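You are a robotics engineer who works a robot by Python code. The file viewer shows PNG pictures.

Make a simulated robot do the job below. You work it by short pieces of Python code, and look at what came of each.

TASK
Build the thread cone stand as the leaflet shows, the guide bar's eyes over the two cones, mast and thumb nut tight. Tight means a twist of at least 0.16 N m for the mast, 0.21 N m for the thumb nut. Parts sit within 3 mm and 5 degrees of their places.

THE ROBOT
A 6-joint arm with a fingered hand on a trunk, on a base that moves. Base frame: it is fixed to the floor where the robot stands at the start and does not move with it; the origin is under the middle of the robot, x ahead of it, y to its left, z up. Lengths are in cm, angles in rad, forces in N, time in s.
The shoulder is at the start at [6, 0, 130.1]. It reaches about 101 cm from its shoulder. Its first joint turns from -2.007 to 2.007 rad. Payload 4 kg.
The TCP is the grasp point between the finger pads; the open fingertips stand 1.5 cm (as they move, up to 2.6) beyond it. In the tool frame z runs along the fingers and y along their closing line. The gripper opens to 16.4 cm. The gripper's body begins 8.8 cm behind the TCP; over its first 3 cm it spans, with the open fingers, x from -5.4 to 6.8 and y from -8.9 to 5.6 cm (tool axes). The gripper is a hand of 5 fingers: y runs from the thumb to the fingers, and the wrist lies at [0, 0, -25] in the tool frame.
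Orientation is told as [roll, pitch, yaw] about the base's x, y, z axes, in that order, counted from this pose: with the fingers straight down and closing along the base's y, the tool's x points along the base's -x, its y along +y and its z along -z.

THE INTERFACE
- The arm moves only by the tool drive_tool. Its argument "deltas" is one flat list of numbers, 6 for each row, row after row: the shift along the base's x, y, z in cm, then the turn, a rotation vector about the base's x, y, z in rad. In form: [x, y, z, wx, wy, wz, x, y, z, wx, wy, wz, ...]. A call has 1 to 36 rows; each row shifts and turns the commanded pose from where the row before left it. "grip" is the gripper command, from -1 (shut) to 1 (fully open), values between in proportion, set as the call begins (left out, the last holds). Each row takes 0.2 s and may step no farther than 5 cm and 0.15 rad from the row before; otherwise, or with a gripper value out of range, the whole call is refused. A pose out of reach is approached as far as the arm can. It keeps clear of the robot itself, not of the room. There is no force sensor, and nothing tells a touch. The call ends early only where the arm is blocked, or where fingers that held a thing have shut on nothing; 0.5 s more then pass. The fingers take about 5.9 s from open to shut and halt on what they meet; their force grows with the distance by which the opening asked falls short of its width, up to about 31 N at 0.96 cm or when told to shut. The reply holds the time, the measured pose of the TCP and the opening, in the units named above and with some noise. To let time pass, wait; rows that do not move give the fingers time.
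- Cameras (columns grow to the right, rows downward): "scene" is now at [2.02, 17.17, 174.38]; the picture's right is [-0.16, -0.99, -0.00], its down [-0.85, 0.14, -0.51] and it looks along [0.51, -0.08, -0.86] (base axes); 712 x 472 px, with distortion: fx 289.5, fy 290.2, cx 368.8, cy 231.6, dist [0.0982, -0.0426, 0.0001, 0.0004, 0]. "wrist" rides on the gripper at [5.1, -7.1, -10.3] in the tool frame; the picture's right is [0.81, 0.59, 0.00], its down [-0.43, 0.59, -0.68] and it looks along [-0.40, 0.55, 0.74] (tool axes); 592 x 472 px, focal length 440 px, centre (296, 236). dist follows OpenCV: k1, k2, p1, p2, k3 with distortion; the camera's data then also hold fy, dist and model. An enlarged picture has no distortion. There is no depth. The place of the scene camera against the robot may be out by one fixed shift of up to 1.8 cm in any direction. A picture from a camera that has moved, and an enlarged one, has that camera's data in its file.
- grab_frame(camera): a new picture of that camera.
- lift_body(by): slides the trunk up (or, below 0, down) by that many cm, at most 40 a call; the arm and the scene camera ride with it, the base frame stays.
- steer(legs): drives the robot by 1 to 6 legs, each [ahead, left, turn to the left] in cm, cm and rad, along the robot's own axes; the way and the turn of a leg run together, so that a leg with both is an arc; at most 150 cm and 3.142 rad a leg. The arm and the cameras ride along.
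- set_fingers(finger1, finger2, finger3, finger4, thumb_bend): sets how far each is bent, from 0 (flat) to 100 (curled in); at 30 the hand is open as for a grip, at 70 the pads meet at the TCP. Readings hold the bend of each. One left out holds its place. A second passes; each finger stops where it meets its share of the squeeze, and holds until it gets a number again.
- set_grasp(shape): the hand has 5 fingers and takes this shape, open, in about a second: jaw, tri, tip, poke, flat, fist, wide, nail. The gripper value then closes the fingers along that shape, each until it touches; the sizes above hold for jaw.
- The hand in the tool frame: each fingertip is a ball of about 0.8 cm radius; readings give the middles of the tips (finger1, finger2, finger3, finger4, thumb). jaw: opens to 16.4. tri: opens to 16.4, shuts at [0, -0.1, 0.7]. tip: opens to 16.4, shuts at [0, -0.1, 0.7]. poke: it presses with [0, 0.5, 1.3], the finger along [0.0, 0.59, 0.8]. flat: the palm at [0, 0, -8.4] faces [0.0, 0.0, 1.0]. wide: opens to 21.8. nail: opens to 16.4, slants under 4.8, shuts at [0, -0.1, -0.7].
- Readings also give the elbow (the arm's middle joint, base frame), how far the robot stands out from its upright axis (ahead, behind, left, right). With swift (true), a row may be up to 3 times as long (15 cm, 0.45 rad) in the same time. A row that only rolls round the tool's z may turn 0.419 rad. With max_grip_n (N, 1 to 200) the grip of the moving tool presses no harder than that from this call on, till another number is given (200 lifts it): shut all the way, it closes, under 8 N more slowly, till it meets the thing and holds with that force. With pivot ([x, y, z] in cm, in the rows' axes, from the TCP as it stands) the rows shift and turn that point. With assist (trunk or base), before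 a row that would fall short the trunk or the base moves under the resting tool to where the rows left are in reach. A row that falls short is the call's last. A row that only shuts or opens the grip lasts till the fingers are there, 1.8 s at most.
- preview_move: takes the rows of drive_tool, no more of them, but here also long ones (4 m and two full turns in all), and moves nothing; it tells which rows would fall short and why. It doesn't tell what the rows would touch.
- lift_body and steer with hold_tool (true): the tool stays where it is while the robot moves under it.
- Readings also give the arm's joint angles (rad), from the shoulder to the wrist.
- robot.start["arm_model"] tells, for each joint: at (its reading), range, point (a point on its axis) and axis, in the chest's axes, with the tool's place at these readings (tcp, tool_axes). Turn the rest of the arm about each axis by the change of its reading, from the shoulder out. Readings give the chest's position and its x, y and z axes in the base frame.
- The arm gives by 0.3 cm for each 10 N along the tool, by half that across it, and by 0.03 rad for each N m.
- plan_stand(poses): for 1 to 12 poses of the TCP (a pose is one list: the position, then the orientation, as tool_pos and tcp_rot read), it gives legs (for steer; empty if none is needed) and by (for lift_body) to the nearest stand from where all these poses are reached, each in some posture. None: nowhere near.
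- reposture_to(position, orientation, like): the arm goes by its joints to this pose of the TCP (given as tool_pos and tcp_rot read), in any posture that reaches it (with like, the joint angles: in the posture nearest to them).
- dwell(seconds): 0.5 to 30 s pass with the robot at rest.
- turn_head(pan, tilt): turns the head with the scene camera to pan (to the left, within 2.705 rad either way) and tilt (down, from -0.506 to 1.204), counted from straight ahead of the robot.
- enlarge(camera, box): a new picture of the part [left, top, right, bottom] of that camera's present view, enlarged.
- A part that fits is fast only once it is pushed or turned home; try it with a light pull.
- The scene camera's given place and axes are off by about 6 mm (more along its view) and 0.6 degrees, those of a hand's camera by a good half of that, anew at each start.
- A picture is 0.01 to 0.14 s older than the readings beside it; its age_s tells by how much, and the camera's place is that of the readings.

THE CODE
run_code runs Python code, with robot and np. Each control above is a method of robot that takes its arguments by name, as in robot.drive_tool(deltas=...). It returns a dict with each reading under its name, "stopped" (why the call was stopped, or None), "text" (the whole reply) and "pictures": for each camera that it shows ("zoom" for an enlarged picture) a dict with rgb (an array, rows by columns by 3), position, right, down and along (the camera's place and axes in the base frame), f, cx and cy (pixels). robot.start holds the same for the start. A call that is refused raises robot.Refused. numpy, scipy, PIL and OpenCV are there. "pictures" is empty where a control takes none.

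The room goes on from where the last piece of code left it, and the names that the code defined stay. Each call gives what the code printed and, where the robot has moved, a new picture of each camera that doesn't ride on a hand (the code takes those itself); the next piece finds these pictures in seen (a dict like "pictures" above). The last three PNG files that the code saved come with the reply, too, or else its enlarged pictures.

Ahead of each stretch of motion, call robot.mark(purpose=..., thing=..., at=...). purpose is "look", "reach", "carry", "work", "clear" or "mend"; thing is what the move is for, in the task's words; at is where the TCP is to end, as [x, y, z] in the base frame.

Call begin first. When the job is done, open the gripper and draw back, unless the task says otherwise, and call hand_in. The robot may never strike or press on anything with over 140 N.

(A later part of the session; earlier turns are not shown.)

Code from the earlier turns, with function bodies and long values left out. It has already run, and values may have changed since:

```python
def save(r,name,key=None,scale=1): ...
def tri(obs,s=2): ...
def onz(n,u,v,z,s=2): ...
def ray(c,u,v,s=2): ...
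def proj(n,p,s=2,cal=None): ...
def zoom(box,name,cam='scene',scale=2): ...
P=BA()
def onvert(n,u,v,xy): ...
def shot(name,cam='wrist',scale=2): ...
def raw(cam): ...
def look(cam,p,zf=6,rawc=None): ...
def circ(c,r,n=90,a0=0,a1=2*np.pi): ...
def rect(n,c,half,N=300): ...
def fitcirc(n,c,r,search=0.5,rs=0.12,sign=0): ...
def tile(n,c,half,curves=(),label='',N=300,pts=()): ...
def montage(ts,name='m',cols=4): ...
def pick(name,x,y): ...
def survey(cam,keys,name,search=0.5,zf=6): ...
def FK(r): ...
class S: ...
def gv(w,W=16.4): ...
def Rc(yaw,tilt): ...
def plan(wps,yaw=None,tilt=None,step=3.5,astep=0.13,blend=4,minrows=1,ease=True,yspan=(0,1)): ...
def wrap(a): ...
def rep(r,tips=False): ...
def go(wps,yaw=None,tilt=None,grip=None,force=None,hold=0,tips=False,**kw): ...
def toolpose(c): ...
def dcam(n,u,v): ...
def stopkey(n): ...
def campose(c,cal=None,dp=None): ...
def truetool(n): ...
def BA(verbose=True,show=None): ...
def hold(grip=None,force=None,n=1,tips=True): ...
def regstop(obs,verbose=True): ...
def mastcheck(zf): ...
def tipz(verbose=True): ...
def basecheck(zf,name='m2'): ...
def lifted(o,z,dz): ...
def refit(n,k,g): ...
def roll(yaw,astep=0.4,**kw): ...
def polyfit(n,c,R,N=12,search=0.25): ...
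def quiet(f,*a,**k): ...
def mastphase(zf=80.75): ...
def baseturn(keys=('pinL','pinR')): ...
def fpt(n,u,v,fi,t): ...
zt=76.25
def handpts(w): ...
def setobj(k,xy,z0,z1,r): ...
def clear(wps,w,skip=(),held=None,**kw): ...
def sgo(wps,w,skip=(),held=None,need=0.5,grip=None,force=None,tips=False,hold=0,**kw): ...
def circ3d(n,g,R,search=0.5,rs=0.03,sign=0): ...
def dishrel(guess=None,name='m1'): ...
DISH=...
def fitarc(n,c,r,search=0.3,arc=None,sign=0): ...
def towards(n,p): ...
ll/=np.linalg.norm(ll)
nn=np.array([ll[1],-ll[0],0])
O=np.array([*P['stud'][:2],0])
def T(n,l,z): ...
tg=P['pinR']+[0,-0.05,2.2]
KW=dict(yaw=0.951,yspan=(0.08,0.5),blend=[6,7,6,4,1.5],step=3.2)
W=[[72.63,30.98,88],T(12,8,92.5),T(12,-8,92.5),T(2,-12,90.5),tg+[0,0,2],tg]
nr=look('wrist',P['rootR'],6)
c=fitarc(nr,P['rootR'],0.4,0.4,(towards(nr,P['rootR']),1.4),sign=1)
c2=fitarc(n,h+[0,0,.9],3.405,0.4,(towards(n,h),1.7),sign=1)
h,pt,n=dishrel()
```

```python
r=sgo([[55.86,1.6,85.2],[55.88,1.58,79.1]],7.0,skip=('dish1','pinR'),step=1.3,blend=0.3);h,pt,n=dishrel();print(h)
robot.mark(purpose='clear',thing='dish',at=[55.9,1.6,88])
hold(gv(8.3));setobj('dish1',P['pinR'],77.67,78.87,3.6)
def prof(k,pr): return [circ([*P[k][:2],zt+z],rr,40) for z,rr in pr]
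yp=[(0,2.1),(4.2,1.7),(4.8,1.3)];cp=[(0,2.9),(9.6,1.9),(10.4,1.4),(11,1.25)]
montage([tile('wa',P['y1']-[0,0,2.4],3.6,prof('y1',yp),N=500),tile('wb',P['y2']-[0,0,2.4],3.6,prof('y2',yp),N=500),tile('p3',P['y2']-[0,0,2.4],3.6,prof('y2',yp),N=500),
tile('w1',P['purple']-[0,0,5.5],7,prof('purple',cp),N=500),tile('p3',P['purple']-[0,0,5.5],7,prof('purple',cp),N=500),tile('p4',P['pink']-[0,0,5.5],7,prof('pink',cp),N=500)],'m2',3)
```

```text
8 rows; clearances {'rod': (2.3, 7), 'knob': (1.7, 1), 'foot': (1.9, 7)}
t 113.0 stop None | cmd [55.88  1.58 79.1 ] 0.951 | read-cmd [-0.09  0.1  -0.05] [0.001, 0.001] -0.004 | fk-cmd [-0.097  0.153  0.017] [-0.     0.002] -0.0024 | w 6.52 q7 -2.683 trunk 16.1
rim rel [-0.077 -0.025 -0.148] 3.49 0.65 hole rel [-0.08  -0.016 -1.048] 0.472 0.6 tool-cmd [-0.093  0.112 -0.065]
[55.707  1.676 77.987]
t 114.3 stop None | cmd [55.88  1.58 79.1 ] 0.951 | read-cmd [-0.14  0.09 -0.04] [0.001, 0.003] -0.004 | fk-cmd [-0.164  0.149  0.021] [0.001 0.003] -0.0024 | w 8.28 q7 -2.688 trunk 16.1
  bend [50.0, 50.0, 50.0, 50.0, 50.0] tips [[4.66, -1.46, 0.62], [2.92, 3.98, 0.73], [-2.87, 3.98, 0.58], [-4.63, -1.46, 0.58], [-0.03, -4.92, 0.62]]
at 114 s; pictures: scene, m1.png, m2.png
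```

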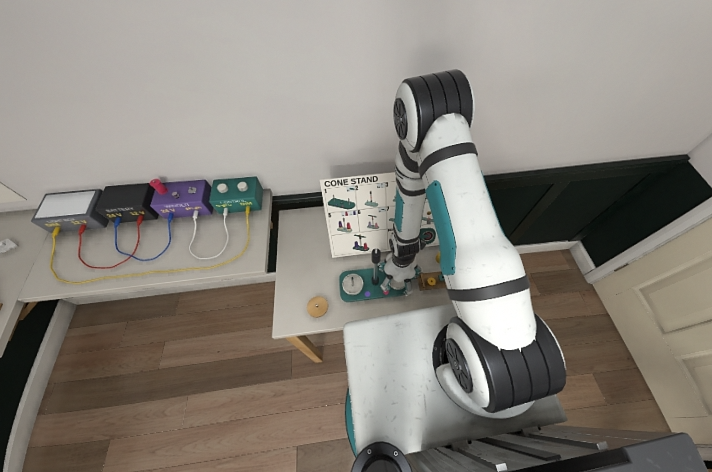

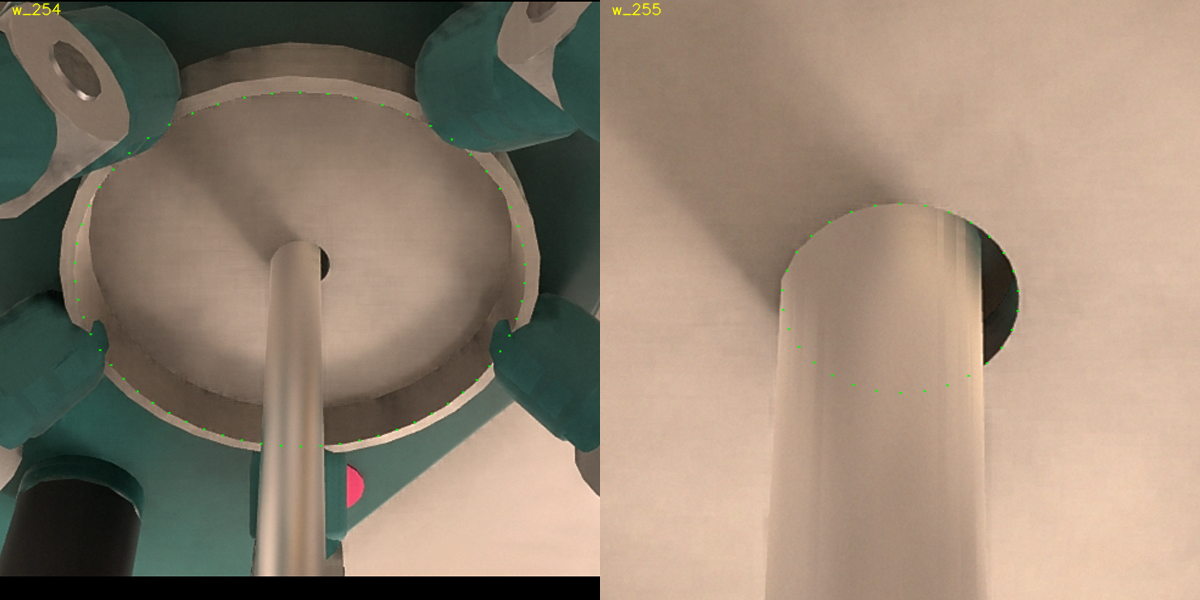

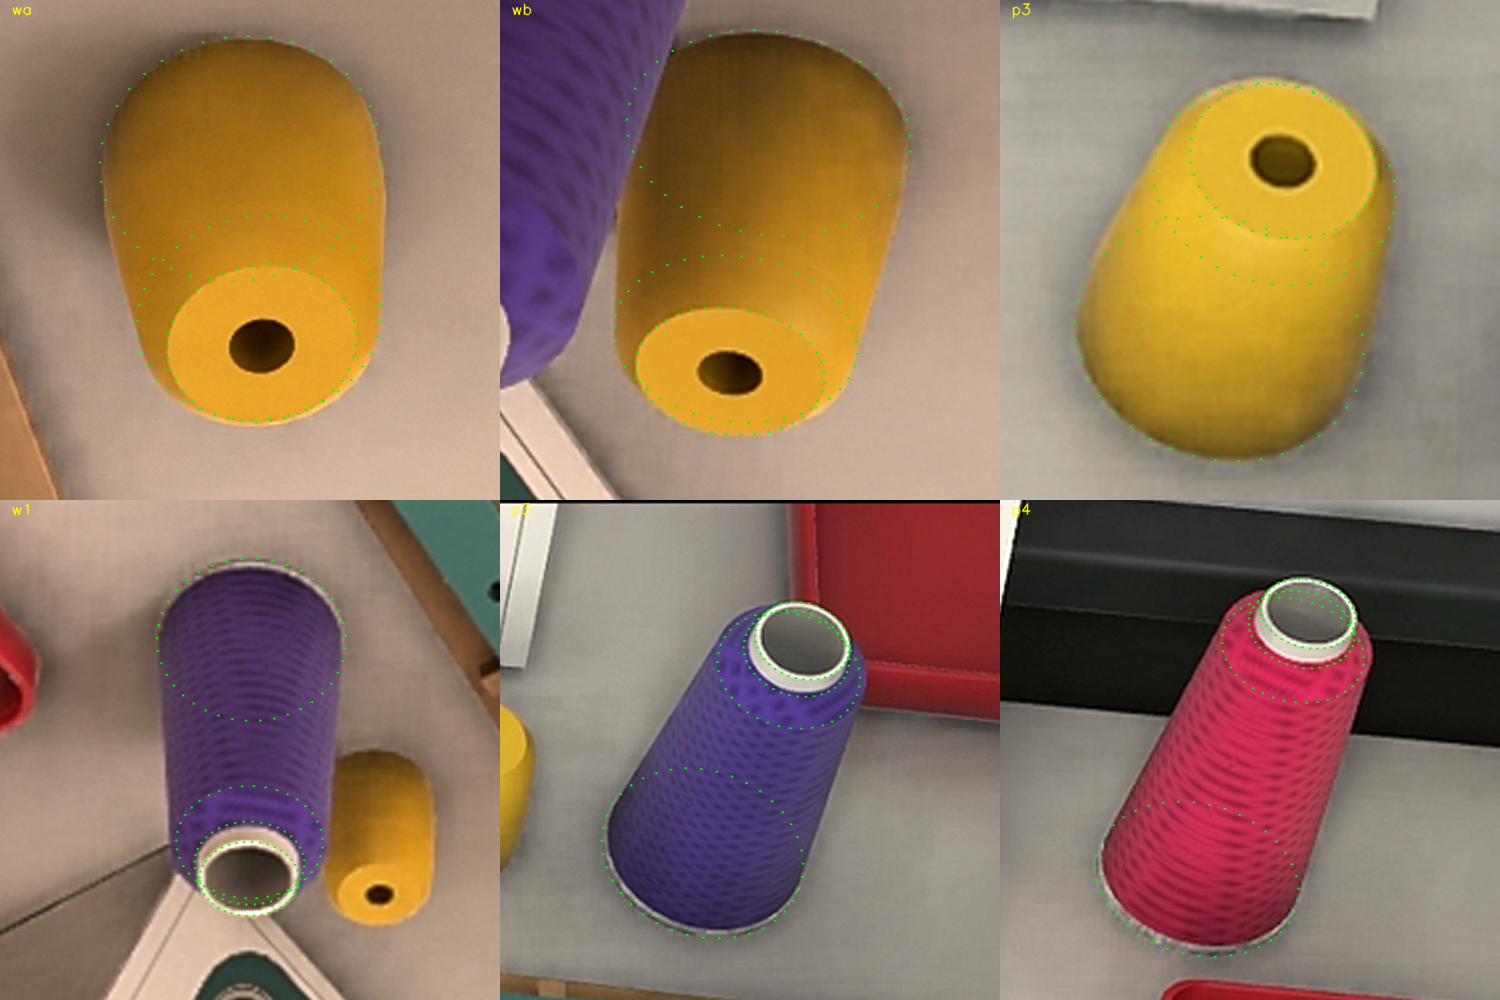

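```python
for k in('purple','pink'): setobj(k,P[k],zt,87.3,1.3);setobj(k+'m',P[k],zt,86.2,2.15);setobj(k+'b',P[k],zt,82.5,2.55)
robot.mark(purpose='reach',thing='yellow cone holder',at=[56.6,-17.2,80.0])
g=np.array([56.65,-17.25,0])
r=sgo([[55.85,1.6,92],g+[0,0,93],g+[0,0,83.3]],(8.3,5.0),need=0.25,grip=gv(5.0),yaw=0.323,yspan=(0.3,0.7),blend=[5,6],step=3.2,tips=True)
def toprel(g,R,Rh=None,name='m1',search=0.6):
    rc=raw('wrist');pt,Rt=truetool(rc);g=np.array(g,float);o,_=campose(rc)
    n=look('wrist',g,max(1.2,472/440*np.linalg.norm(g-o)/(2*(R+search+0.2))),rc);c,rr,q=fitcirc(n,g,R,search,0.06)
    print('top rel',c-pt,'r',round(rr,3),round(q,2),'world',c,'tool-cmd',pt-S.pos,'axis',Rt[:2,2]);montage([tile(n,c,R+0.8,[circ(c,rr,30)],N=400)],name);return c,pt,n
shot('w13');c,pt,n=toprel(P['y2'],0.455)
```

```text
14 rows; clearances {'rod': (2.4, 0), 'knob': (1.8, 3), 'foot': (1.8, 0), 'pinR': (2.5, 3), 'dish1': (0.0, 0), 'y2': (1.2, 13), 'purple': (1.7, 13), 'purpleb': (1.3, 13), 'nut': (3.9, 0), 'purplem': (0.9, 13)}
Traceback (most recent call last):
  File "code54", line 4, in <module>
    r=sgo([[55.85,1.6,92],g+[0,0,93],g+[0,0,83.3]],(8.3,5.0),need=0.25,grip=gv(5.0),yaw=0.323,yspan=(0.3,0.7),blend=[5,6],step=3.2,tips=True)
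  File "code42", line 37, in sgo
    assert clear(wps,w,skip,held,**kw)>=need
           ^^^^^^^^^^^^^^^^^^^^^^^^^^^^^^^^^
AssertionError
at 114 s; pictures: none, as the robot has not moved
```

```python
def toprel(g,R,Rh=None,name='m1',search=0.6):
    rc=raw('wrist');pt,Rt=truetool(rc);g=np.array(g,float);o,_=campose(rc)
    n=look('wrist',g,min(6,max(1.2,472/440*np.linalg.norm(g-o)/(2*(R+search+0.2)))),rc);c,rr,q=fitcirc(n,g,R,search,0.06)
    print('top rel',c-pt,'r',round(rr,3),round(q,2),'world',c,'tool-cmd',pt-S.pos,'axis',Rt[:2,2]);montage([tile(n,c,R+0.8,[circ(c,rr,30)],N=400)],name);return c,pt,n
r=sgo([[55.85,1.6,87]],8.3,need=0.2,step=3)
robot.mark(purpose='reach',thing='yellow cone holder',at=[56.6,-17.2,80.0])
r=sgo([[55.85,0,92],g+[0,0,93],g+[0,0,83.3]],(8.3,5.0),need=0.25,grip=gv(5.0),yaw=0.323,yspan=(0.2,0.65),blend=[4,6],step=3.2,tips=True)
shot('w13');c,pt,n=toprel(P['y2'],0.455)
```

```text
4 rows; clearances {'rod': (2.4, 0), 'knob': (1.8, 3), 'foot': (1.8, 0), 'pinR': (2.8, 0), 'dish1': (0.3, 0), 'nut': (3.8, 0)}
t 115.6 stop None | cmd [55.85  1.6  87.  ] 0.951 | read-cmd [0.25 0.24 0.31] [0.001, 0.001] -0.004 | fk-cmd [0.125 0.334 0.338] [0.002 0.003] -0.0044 | w 8.29 q7 -2.66 trunk 16.1
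13 rows; clearances {'rod': (2.5, 0), 'knob': (1.8, 0), 'pinR': (3.5, 0), 'y2': (1.2, 12), 'purple': (1.7, 12), 'purpleb': (1.3, 12), 'purplem': (0.9, 11)}
t 119.2 stop None | cmd [ 56.65 -17.25  83.3 ] 0.323 | read-cmd [-0.21  0.07  0.06] [0.0, 0.002] -0.004 | fk-cmd [-0.138  0.205  0.098] [ 0.    -0.002] -0.0033 | w 4.97 q7 -2.539 trunk 16.1
  bend [58.0, 58.0, 58.0, 58.0, 58.0] tips [[3.07, -0.98, 0.62], [1.96, 2.6, 0.77], [-1.88, 2.75, 0.62], [-3.11, -1.0, 0.6], [-0.03, -3.31, 0.61]]
top rel [ 0.134  0.095 -2.307] r 0.457 1.0 world [ 56.617 -17.043  81.062] tool-cmd [-0.167  0.112  0.068] axis [0.001 0.003]
at 119 s; pictures: scene, w13.png, m1.png
```

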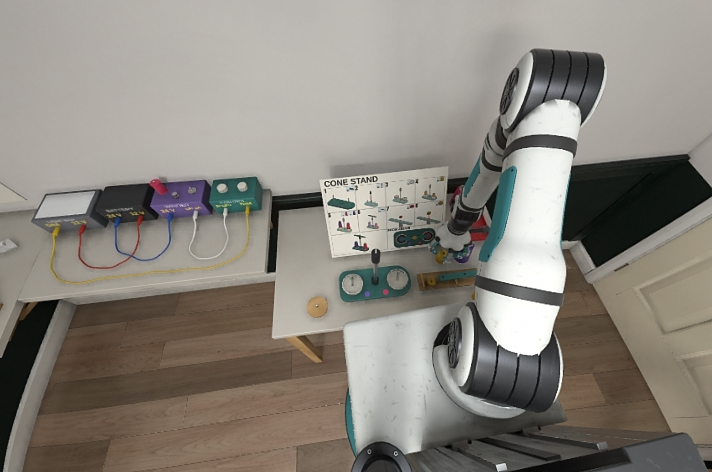

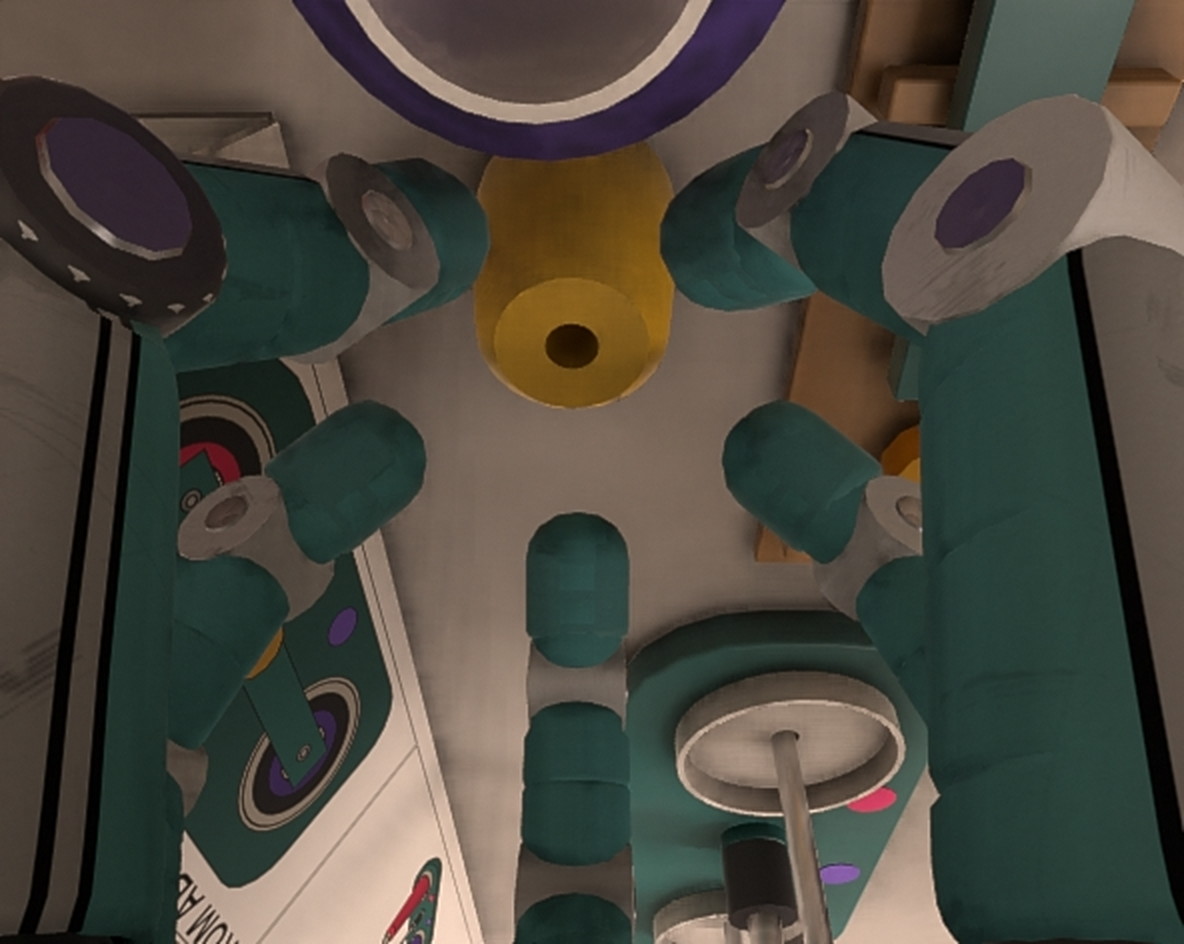

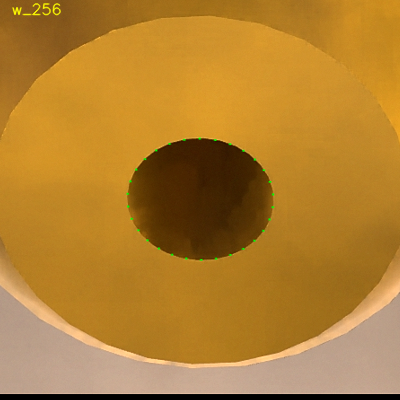

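```python
r=sgo([[56.79,-17.17,80.0]],5.0,skip=('y2',),step=1.4)
c,pt,n=toprel(P['y2'],0.455);zrel=(c-pt)[2]
hold(-1,force=10);c,pt,n=toprel(P['y2'],0.455);shot('w14')
def heldcyl(z0,z1,r0,r1): return np.array([[(rr-.5)*np.cos(a),(rr-.5)*np.sin(a),z,0.5] for z,rr in zip(np.linspace(z0+.5,z1-.5,6),np.linspace(r0,r1,6)) for a in np.linspace(0,6.28,12)]+[[0,0,z1-.5,.5]])
YH=heldcyl(-1,3.8,1.7,2.05)
tg=np.array([60.3,16.5,89.9])
W=[[56.79,-17.17,92],T(11,-8,94),T(11,8,94),T(2,11,93),tg+[0,0,2],tg];KW=dict(yaw=1.58,yspan=(0.25,0.8),blend=[3,6,6,4,1.5],step=3.2)
clear(W,3.6,('y2',),YH,**KW);print(robot.preview_move(deltas=plan(W,**KW)[0].ravel().tolist())['text'])
```

```text
4 rows; clearances {'purple': (1.4, 3), 'purpleb': (0.5, 3), 'purplem': (0.9, 3), 'leaflet': (2.2, 3)}
t 120.4 stop None | cmd [ 56.79 -17.17  80.  ] 0.323 | read-cmd [ 0.03 -0.1   0.2 ] [0.002, 0.002] -0.004 | fk-cmd [0.009 0.152 0.134] [ 0.001 -0.001] -0.0023 | w 4.97 q7 -2.538 trunk 16.1
top rel [-0.18   0.039  0.97 ] r 0.459 1.0 world [ 56.532 -17.119  81.062] tool-cmd [-0.078  0.012  0.092] axis [0.001 0.005]
t 122.0 stop None | cmd [ 56.79 -17.17  80.  ] 0.323 | read-cmd [ 0.03 -0.1   0.21] [0.0, 0.002] -0.004 | fk-cmd [0.024 0.147 0.125] [-0.    -0.002] -0.0023 | w 2.88 q7 -2.538 trunk 16.1
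  bend [63.0, 63.0, 63.0, 63.0, 63.0] tips [[2.14, -0.69, 0.57], [1.29, 1.79, 0.66], [-1.42, 1.86, 0.57], [-2.12, -0.73, 0.62], [-0.04, -2.09, 0.69]]
top rel [-0.019 -0.012  0.952] r 0.46 1.0 world [ 56.691 -17.175  81.062] tool-cmd [-0.08   0.007  0.109] axis [0.002 0.004]
21 rows; clearances {'rod': (2.5, 20), 'knob': (1.8, 20), 'pinL': (0.9, 20), 'purple': (1.7, 0), 'purpleb': (0.7, 0), 'purplem': (0.9, 1), 'leaflet': (2.9, 0)}
every row is in reach
fingertips at the last pose, as now bent (base frame): [[61.1, 14.4, 89.4], [58.5, 15.3, 89.3], [58.5, 18.0, 89.4], [61.0, 18.8, 89.4], [62.4, 16.6, 89.3]]
at 122 s; pictures: scene, m1.png, w14.png
```

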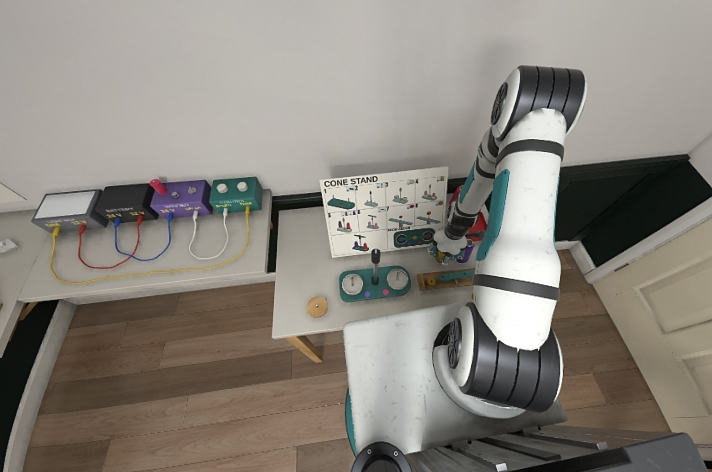

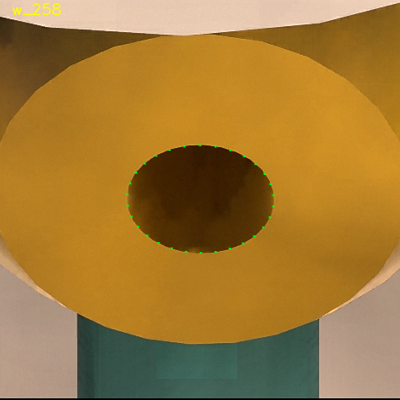

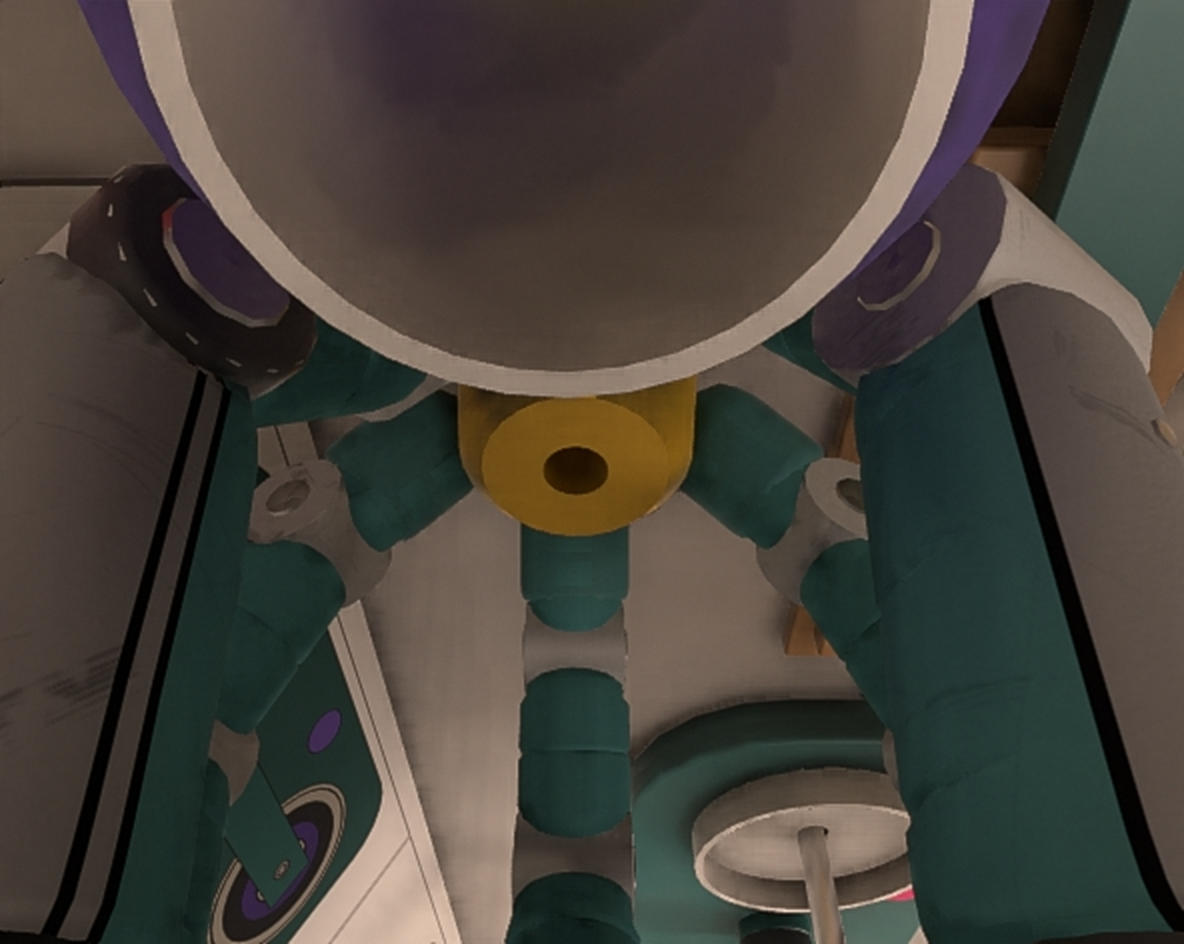

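```python
robot.mark(purpose='carry',thing='yellow cone holder',at=[60.3,16.5,81.8])
r=sgo(W,3.6,('y2',),YH,**KW);shot('w13')
def holdercheck(pin,ztop=0.95):
    rc=raw('wrist');pt,Rt=truetool(rc)
    c,pt,n=toprel(pt+[0,0,ztop],0.458)
    n1=look('wrist',c,3,rc);c1,r1,q1=fitcirc(n1,c,1.3,0.1,0.04);print('top face',c1-pt,r1,q1)
    b=c-[0,0,4.8];nb=look('wrist',b,2.6,rc);cb=fitarc(nb,b,2.05,0.3,(towards(nb,b),0.9));print('bottom - top',cb-c)
    root=P[pin].copy();root[2]=77.97;nr=look('wrist',root+[0,0,1.5],5,rc)
    ns=look('scene',b,6);cs=fitarc(ns,b,2.05,0.4,(towards(ns,b),1.3));print('scene bottom - pin',cs-P[pin]);baseturn(('dotP','dotR'))
    print('wrist bottom - pin',cb-P[pin],'top - pin',c-P[pin])
    cr=fitarc(nr,root,0.465,0.4,(towards(nr,root),1.4));print('dish hole - pin',cr-root)
    montage([tile(nb,cb,2.8,[circ(cb,2.05,40)],N=500),tile(nr,root+[0,0,1.5],1.6,[circ(cr,.465,24),circ(root+[0,0,3],.4,24)],N=500),tile(ns,cs,4.5,[circ(cs,2.05,40),circ(root,.4,12)],N=500)],'m2')
holdercheck('pinL')
```

```text
21 rows; clearances {'rod': (2.5, 20), 'knob': (1.8, 20), 'pinL': (0.9, 20), 'purple': (1.7, 0), 'purpleb': (0.7, 0), 'purplem': (0.9, 1), 'leaflet': (2.9, 0)}
t 126.8 stop None | cmd [60.3 16.5 89.9] 1.58 | read-cmd [-0.05  0.15  0.13] [0.004, 0.005] -0.007 | fk-cmd [-0.023  0.143  0.188] [0.001 0.006] -0.0068 | w 2.89 q7 -2.859 trunk 16.1
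top rel [-0.017 -0.033  0.95 ] r 0.461 1.0 world [60.046 16.563 90.931] tool-cmd [-0.236  0.096  0.081] axis [-0.006 -0.004]
top face [-0.016 -0.031  0.95 ] 1.3193043459690914 0.7916666666666666
bottom - top [ 0.025 -0.01  -4.8  ]
scene bottom - pin [-0.196 -0.052  0.962]
base turn 0.04 [ 0.033 -0.052  0.   ]
wrist bottom - pin [-0.275 -0.016  0.962] top - pin [-0.3   -0.006  5.762]
dish hole - pin [-0.037 -0.012  0.   ]
at 127 s; pictures: scene, w13.png, m1.png, m2.png
```

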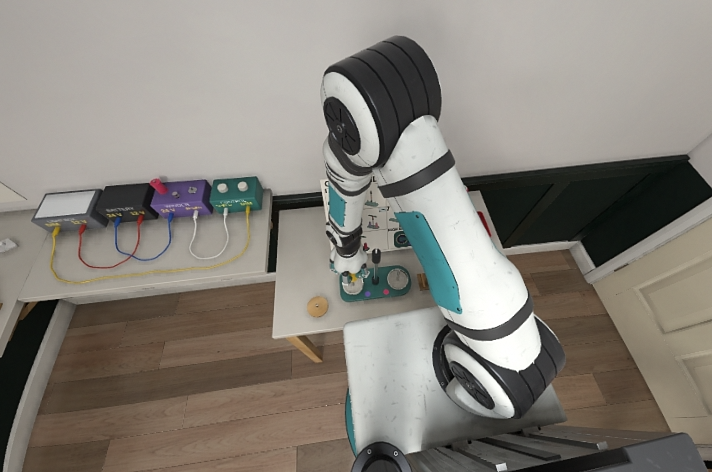

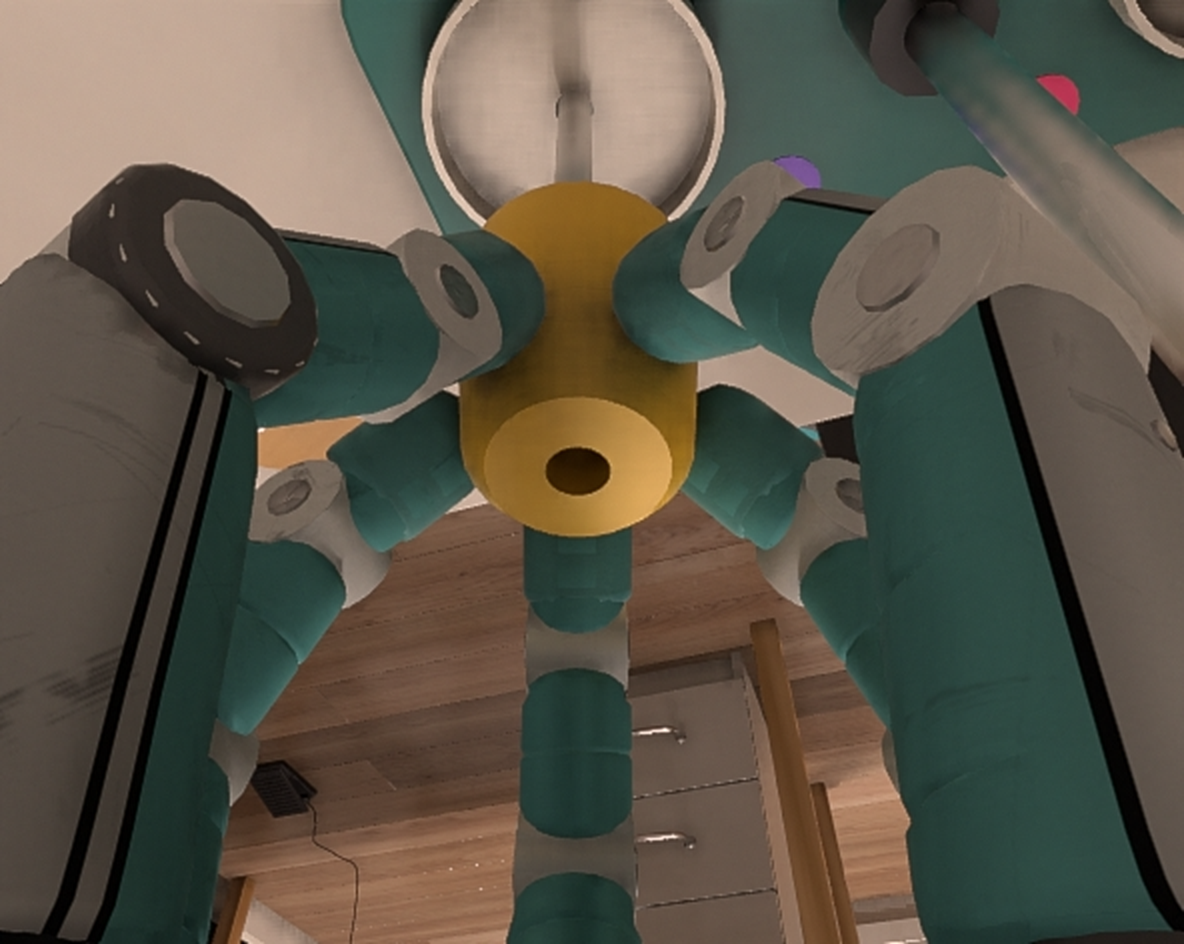

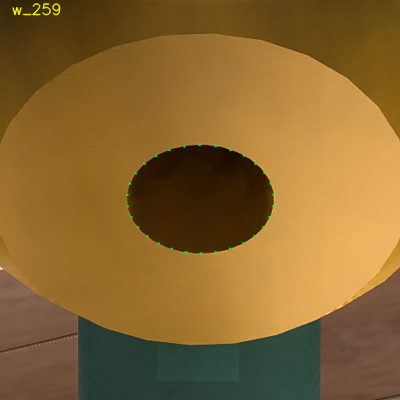

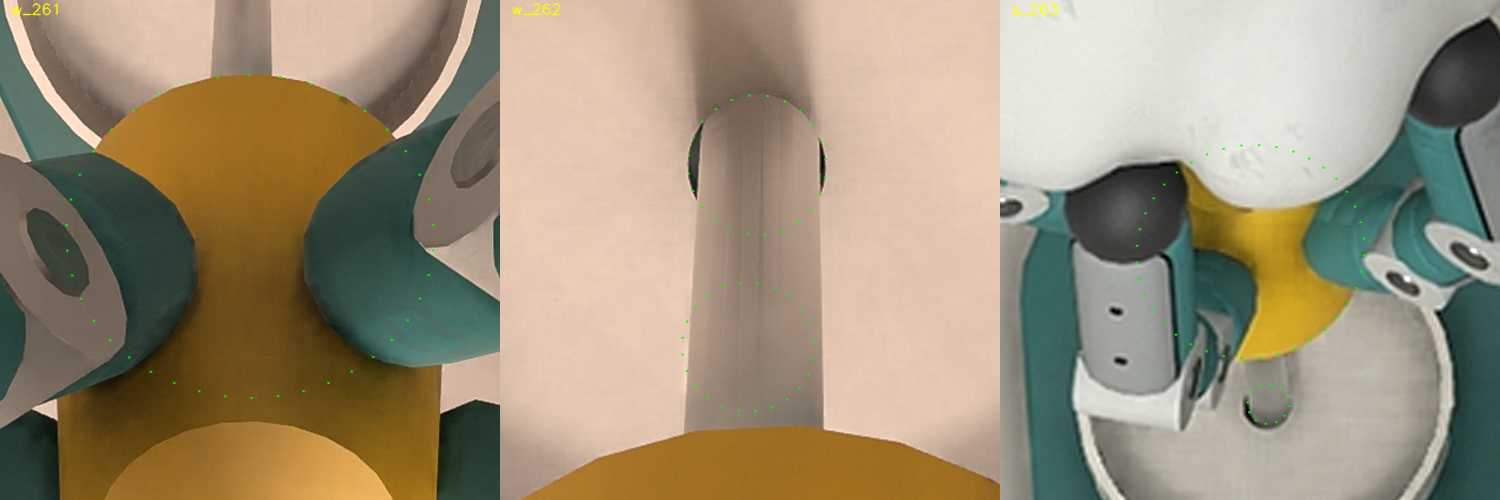

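```python
r=go([[60.58,16.5,89.4],[60.58,16.5,88.1]],step=0.6,blend=0.3)
pt,_=truetool(raw('wrist'));c,pt,n=toprel(pt+[0,0,.95],0.458)
ok=np.linalg.norm((c-pt)[:2]-[-.017,-.033])<0.08 and FK(r)[0][2]-S.pos[2]<0.4
if ok:
    r=sgo([[60.58,16.5,81.7]],3.6,('y2','pinL'),step=1.3,tips=True)
    pt,_=truetool(raw('wrist'));c,pt,n=toprel(pt+[0,0,.95],1.319,search=0.3)
shot('w13')
```

```text
t 128.5 stop None | cmd [60.58 16.5  88.1 ] 1.58 | read-cmd [ 0.    0.26 -0.17] [0.005, 0.007] -0.007 | fk-cmd [0.021 0.131 0.037] [0.005 0.008] -0.0088 | w 2.88 q7 -2.854 trunk 16.1
top rel [-0.011 -0.027  0.95 ] r 0.462 1.0 world [60.562 16.624 88.994] tool-cmd [-0.007  0.15  -0.056] axis [-0.007 -0.005]
7 rows; clearances {'rod': (2.5, 6), 'knob': (1.8, 3), 'foot': (3.1, 6), 'dish2': (1.4, 6)}
t 130.2 stop None | cmd [60.58 16.5  81.7 ] 1.58 | read-cmd [0.14 0.14 0.09] [0.007, 0.007] -0.008 | fk-cmd [0.058 0.123 0.094] [0.007 0.008] -0.0086 | w 2.8 q7 -2.826 trunk 16.1
  bend [63.0, 63.0, 63.0, 64.0, 64.0] tips [[2.14, -0.69, 0.57], [1.42, 1.94, 0.66], [-1.37, 1.91, 0.63], [-2.06, -0.55, 0.63], [0.0, -2.11, 0.55]]
top rel [-0.116 -0.057  0.95 ] r 1.317 0.83 world [60.255 16.607 82.713] tool-cmd [-0.209  0.164  0.063] axis [-0.008 -0.004]
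at 130 s; pictures: scene, m1.png, w13.png
```

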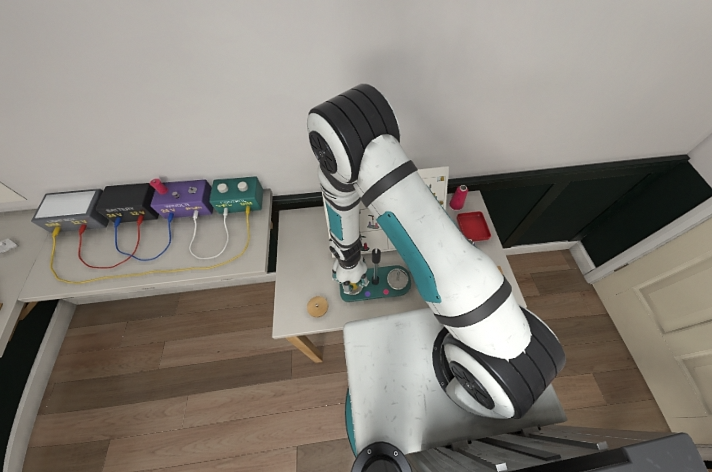

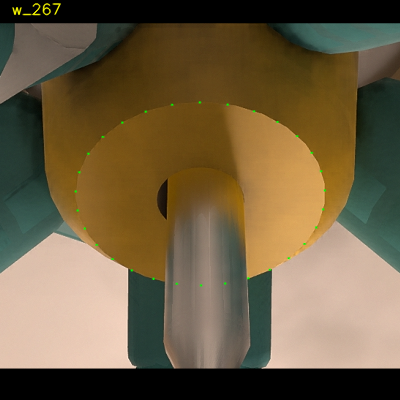

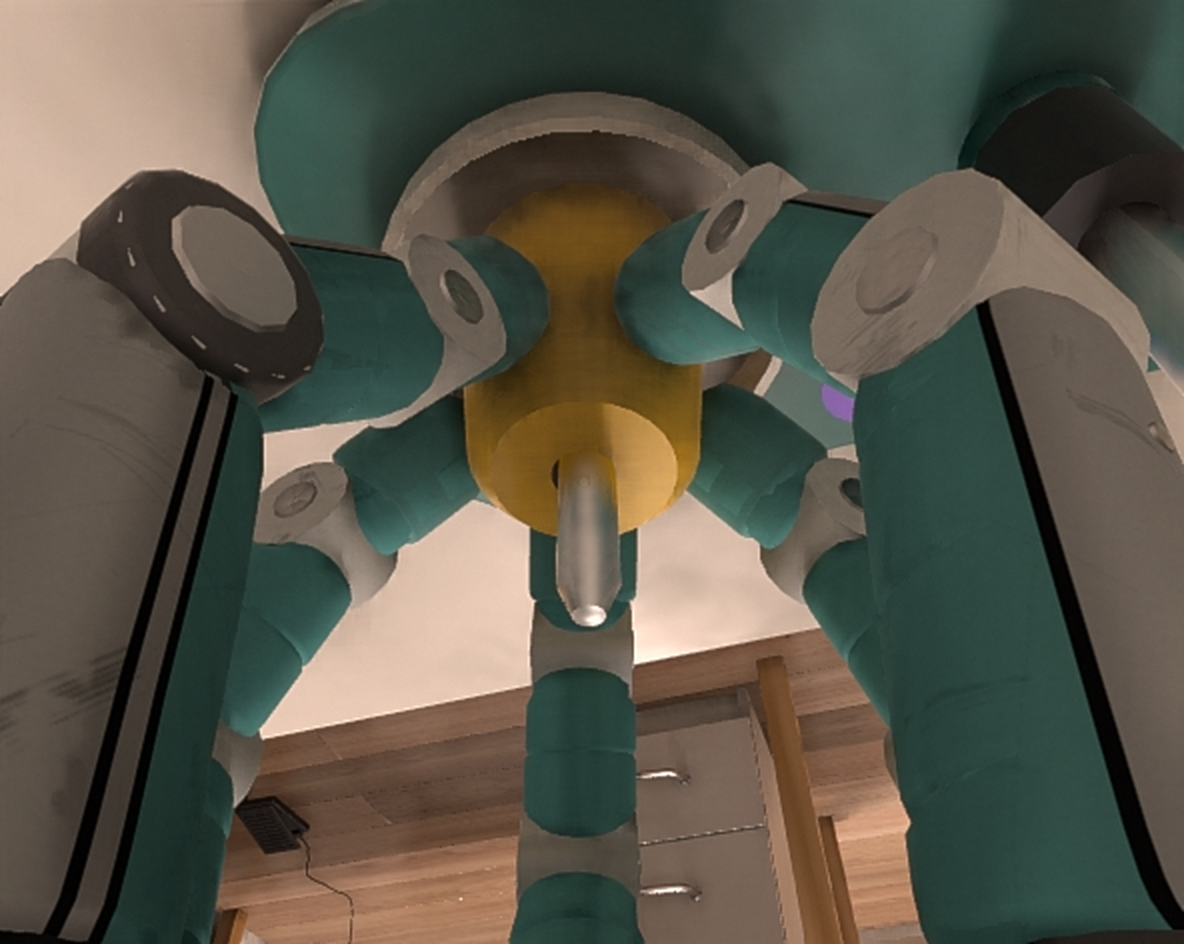

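```python
robot.mark(purpose='clear',thing='yellow cone holder',at=[60.4,16.5,90])
hold(gv(5.0));c,pt,n=toprel([*P['pinL'][:2],82.77],1.319,search=0.3);toprel(P['pinL'],0.2,search=0.3);baseturn(('dotP','dotR'))
setobj('y2',P['pinL'],78,82.8,2.0)
robot.mark(purpose='reach',thing='yellow cone holder',at=[39.3,-20.9,80.0])
g=np.array([39.35,-20.9,0])
r=sgo([[60.45,16.5,90],T(6,10,91),T(12,3,91),T(9,-9,91),g+[0,0,90],g+[0,0,83.3]],5.0,need=0.2,yaw=0.2,yspan=(0.15,0.85),blend=[3,4,5,6,5],step=3.5,tips=True)
shot('w13');c,pt,n=toprel(P['y1'],0.457)
s=survey('scene',['dotP','dotR','pinL','pinR'],'m2')
```

```text
t 131.7 stop None | cmd [60.58 16.5  81.7 ] 1.58 | read-cmd [ 0.16  0.31 -0.02] [0.003, 0.006] -0.007 | fk-cmd [ 0.157  0.255 -0.021] [0.002 0.006] -0.0076 | w 4.97 q7 -2.827 trunk 16.1
  bend [58.0, 57.0, 58.0, 58.0, 58.0] tips [[3.15, -1.06, 0.59], [2.01, 2.71, 0.68], [-1.98, 2.63, 0.67], [-3.23, -0.97, 0.74], [0.02, -3.26, 0.7]]
top rel [-0.211 -0.159  1.136] r 1.311 0.76 world [60.35  16.672 82.77 ] tool-cmd [-0.019  0.331 -0.066] axis [-0.004 -0.003]
top rel [-0.312 -0.157  3.535] r 0.204 0.89 world [60.249 16.674 85.169] tool-cmd [-0.019  0.331 -0.066] axis [-0.004 -0.003]
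base turn 0.08 [ 0.026 -0.039  0.   ]
22 rows; clearances {'rod': (2.0, 3), 'knob': (1.5, 4), 'foot': (3.0, 0), 'pinL': (1.9, 1), 'dish2': (1.8, 0), 'y1': (1.2, 21), 'y2': (0.3, 0), 'leaflet': (3.7, 7)}
t 136.5 stop None | cmd [ 39.35 -20.9   83.3 ] 0.2 | read-cmd [0.16 0.23 0.02] [0.002, 0.001] -0.01 | fk-cmd [0.128 0.217 0.134] [0.001 0.001] -0.0084 | w 4.96 q7 -2.819 trunk 16.1
  bend [58.0, 58.0, 58.0, 58.0, 58.0] tips [[3.15, -1.06, 0.59], [1.9, 2.67, 0.71], [-1.98, 2.63, 0.67], [-3.23, -0.97, 0.74], [0.02, -3.26, 0.7]]
top rel [-0.069 -0.119 -2.25 ] r 0.458 1.0 world [ 39.398 -20.652  81.058] tool-cmd [0.117 0.368 0.008] axis [-0.002  0.003]
dotP s_273 [ 0.026 -0.038  0.   ] 0.909 1.0
dotR s_274 [ 0.025 -0.023  0.   ] 0.915 1.0
pinL s_275 [ 0.037 -0.047  0.   ] 0.209 0.85
pinR s_276 [ 0.021 -0.046  0.   ] 0.203 1.0
at 137 s; pictures: scene, w13.png, m1.png, m2.png
```

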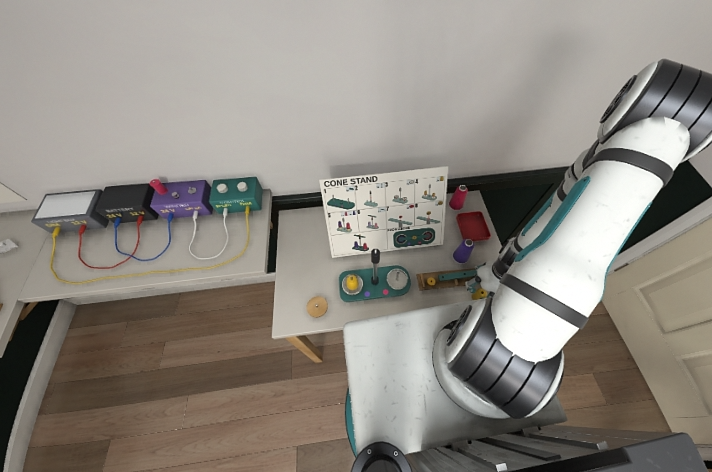

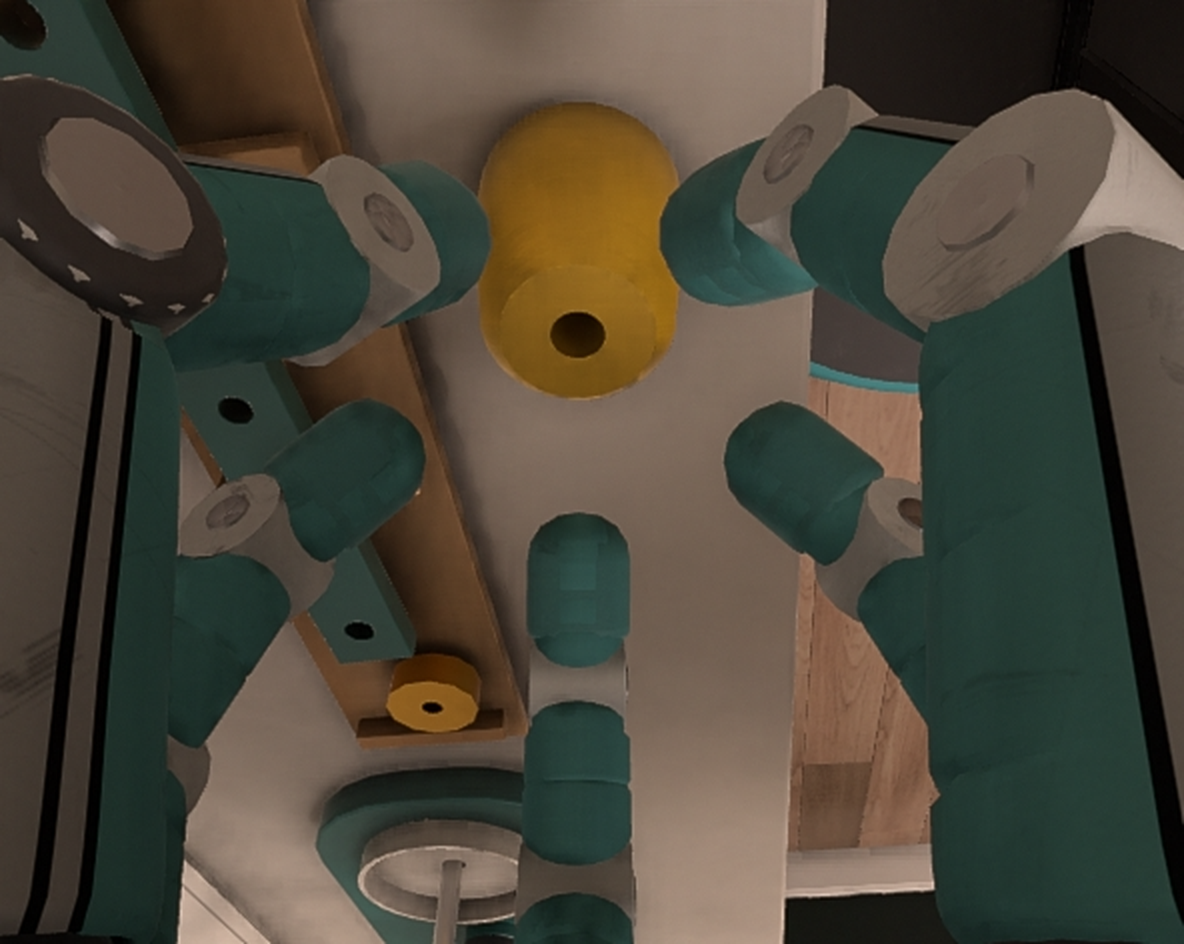

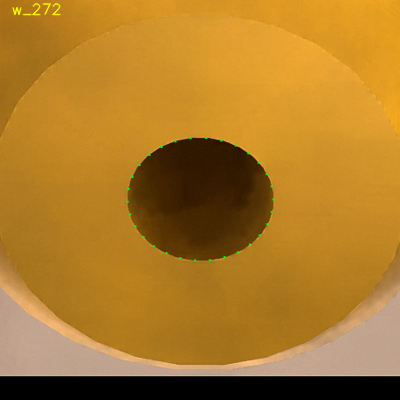

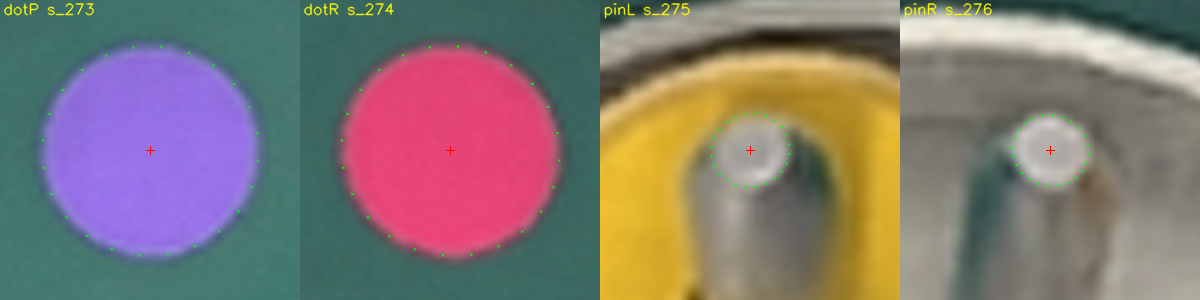

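```python
sE=survey('wrist',['barM','barL','nut','y1'],'m1')
r=sgo([[39.28,-21.0,80.05]],5.0,skip=('y1',),step=1.4)
hold(-1,force=10);c,pt,n=toprel(P['y1'],0.458);zrel=(c-pt)[2]
robot.mark(purpose='carry',thing='yellow cone holder',at=[55.7,1.6,81.8])
tg=np.array([55.75,1.6,89.9])
r=sgo([[39.4,-20.8,88],T(-1,-11,93.5),tg+[0,0,2.5],tg],3.6,('y1',),YH,yaw=0.951,yspan=(0.2,0.75),blend=[5,4,1.5],step=3.2)
shot('w13');holdercheck('pinR',zrel)
```

```text
barM w_277 [0.127 0.184 0.   ] 0.356 0.74
barL w_278 [0.152 0.213 0.   ] 0.391 0.74
nut w_279 [0.179 0.252 0.   ] 0.33 1.0
y1 w_280 [0.132 0.2   0.   ] 0.458 1.0
4 rows; clearances {}
t 137.6 stop None | cmd [ 39.28 -21.    80.05] 0.2 | read-cmd [-0.06  0.12  0.08] [0.002, 0.001] -0.008 | fk-cmd [-0.048  0.146  0.288] [0.001 0.001] -0.0074 | w 4.96 q7 -2.831 trunk 16.1
t 139.3 stop None | cmd [ 39.28 -21.    80.05] 0.2 | read-cmd [-0.07  0.11  0.09] [0.002, 0.001] -0.008 | fk-cmd [-0.117  0.123  0.291] [0.001 0.001] -0.0114 | w 2.94 q7 -2.831 trunk 16.1
  bend [63.0, 63.0, 63.0, 64.0, 63.0] tips [[2.24, -0.82, 0.65], [1.35, 1.88, 0.6], [-1.33, 1.82, 0.68], [-1.98, -0.57, 0.74], [-0.02, -2.06, 0.55]]
top rel [-0.157  0.005  0.92 ] r 0.458 1.0 world [ 39.096 -20.858  81.058] tool-cmd [-0.027  0.137  0.088] axis [-0.     0.001]
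14 rows; clearances {'rod': (2.5, 12), 'knob': (1.8, 13), 'pinR': (0.9, 13)}
t 143.0 stop None | cmd [55.75  1.6  89.9 ] 0.951 | read-cmd [0.09 0.2  0.25] [0.002, 0.005] -0.007 | fk-cmd [0.126 0.006 0.321] [-0.     0.005] -0.0086 | w 2.89 q7 -2.632 trunk 16.1
top rel [-0.096 -0.092  0.92 ] r 0.457 1.0 world [55.757  1.66  91.026] tool-cmd [0.103 0.152 0.205] axis [-0.004 -0.003]
top face [-0.093 -0.093  0.92 ] 1.3047512494682607 0.8194444444444444
bottom - top [ 0.015 -0.065 -4.8  ]
scene bottom - pin [ 0.087 -0.173  1.046]
base turn -0.13 [ 0.026 -0.031  0.   ]
wrist bottom - pin [ 0.142 -0.032  1.046] top - pin [0.127 0.033 5.846]
dish hole - pin [-0.025  0.004  0.   ]
at 143 s; pictures: scene, w13.png, m1.png, m2.png
```

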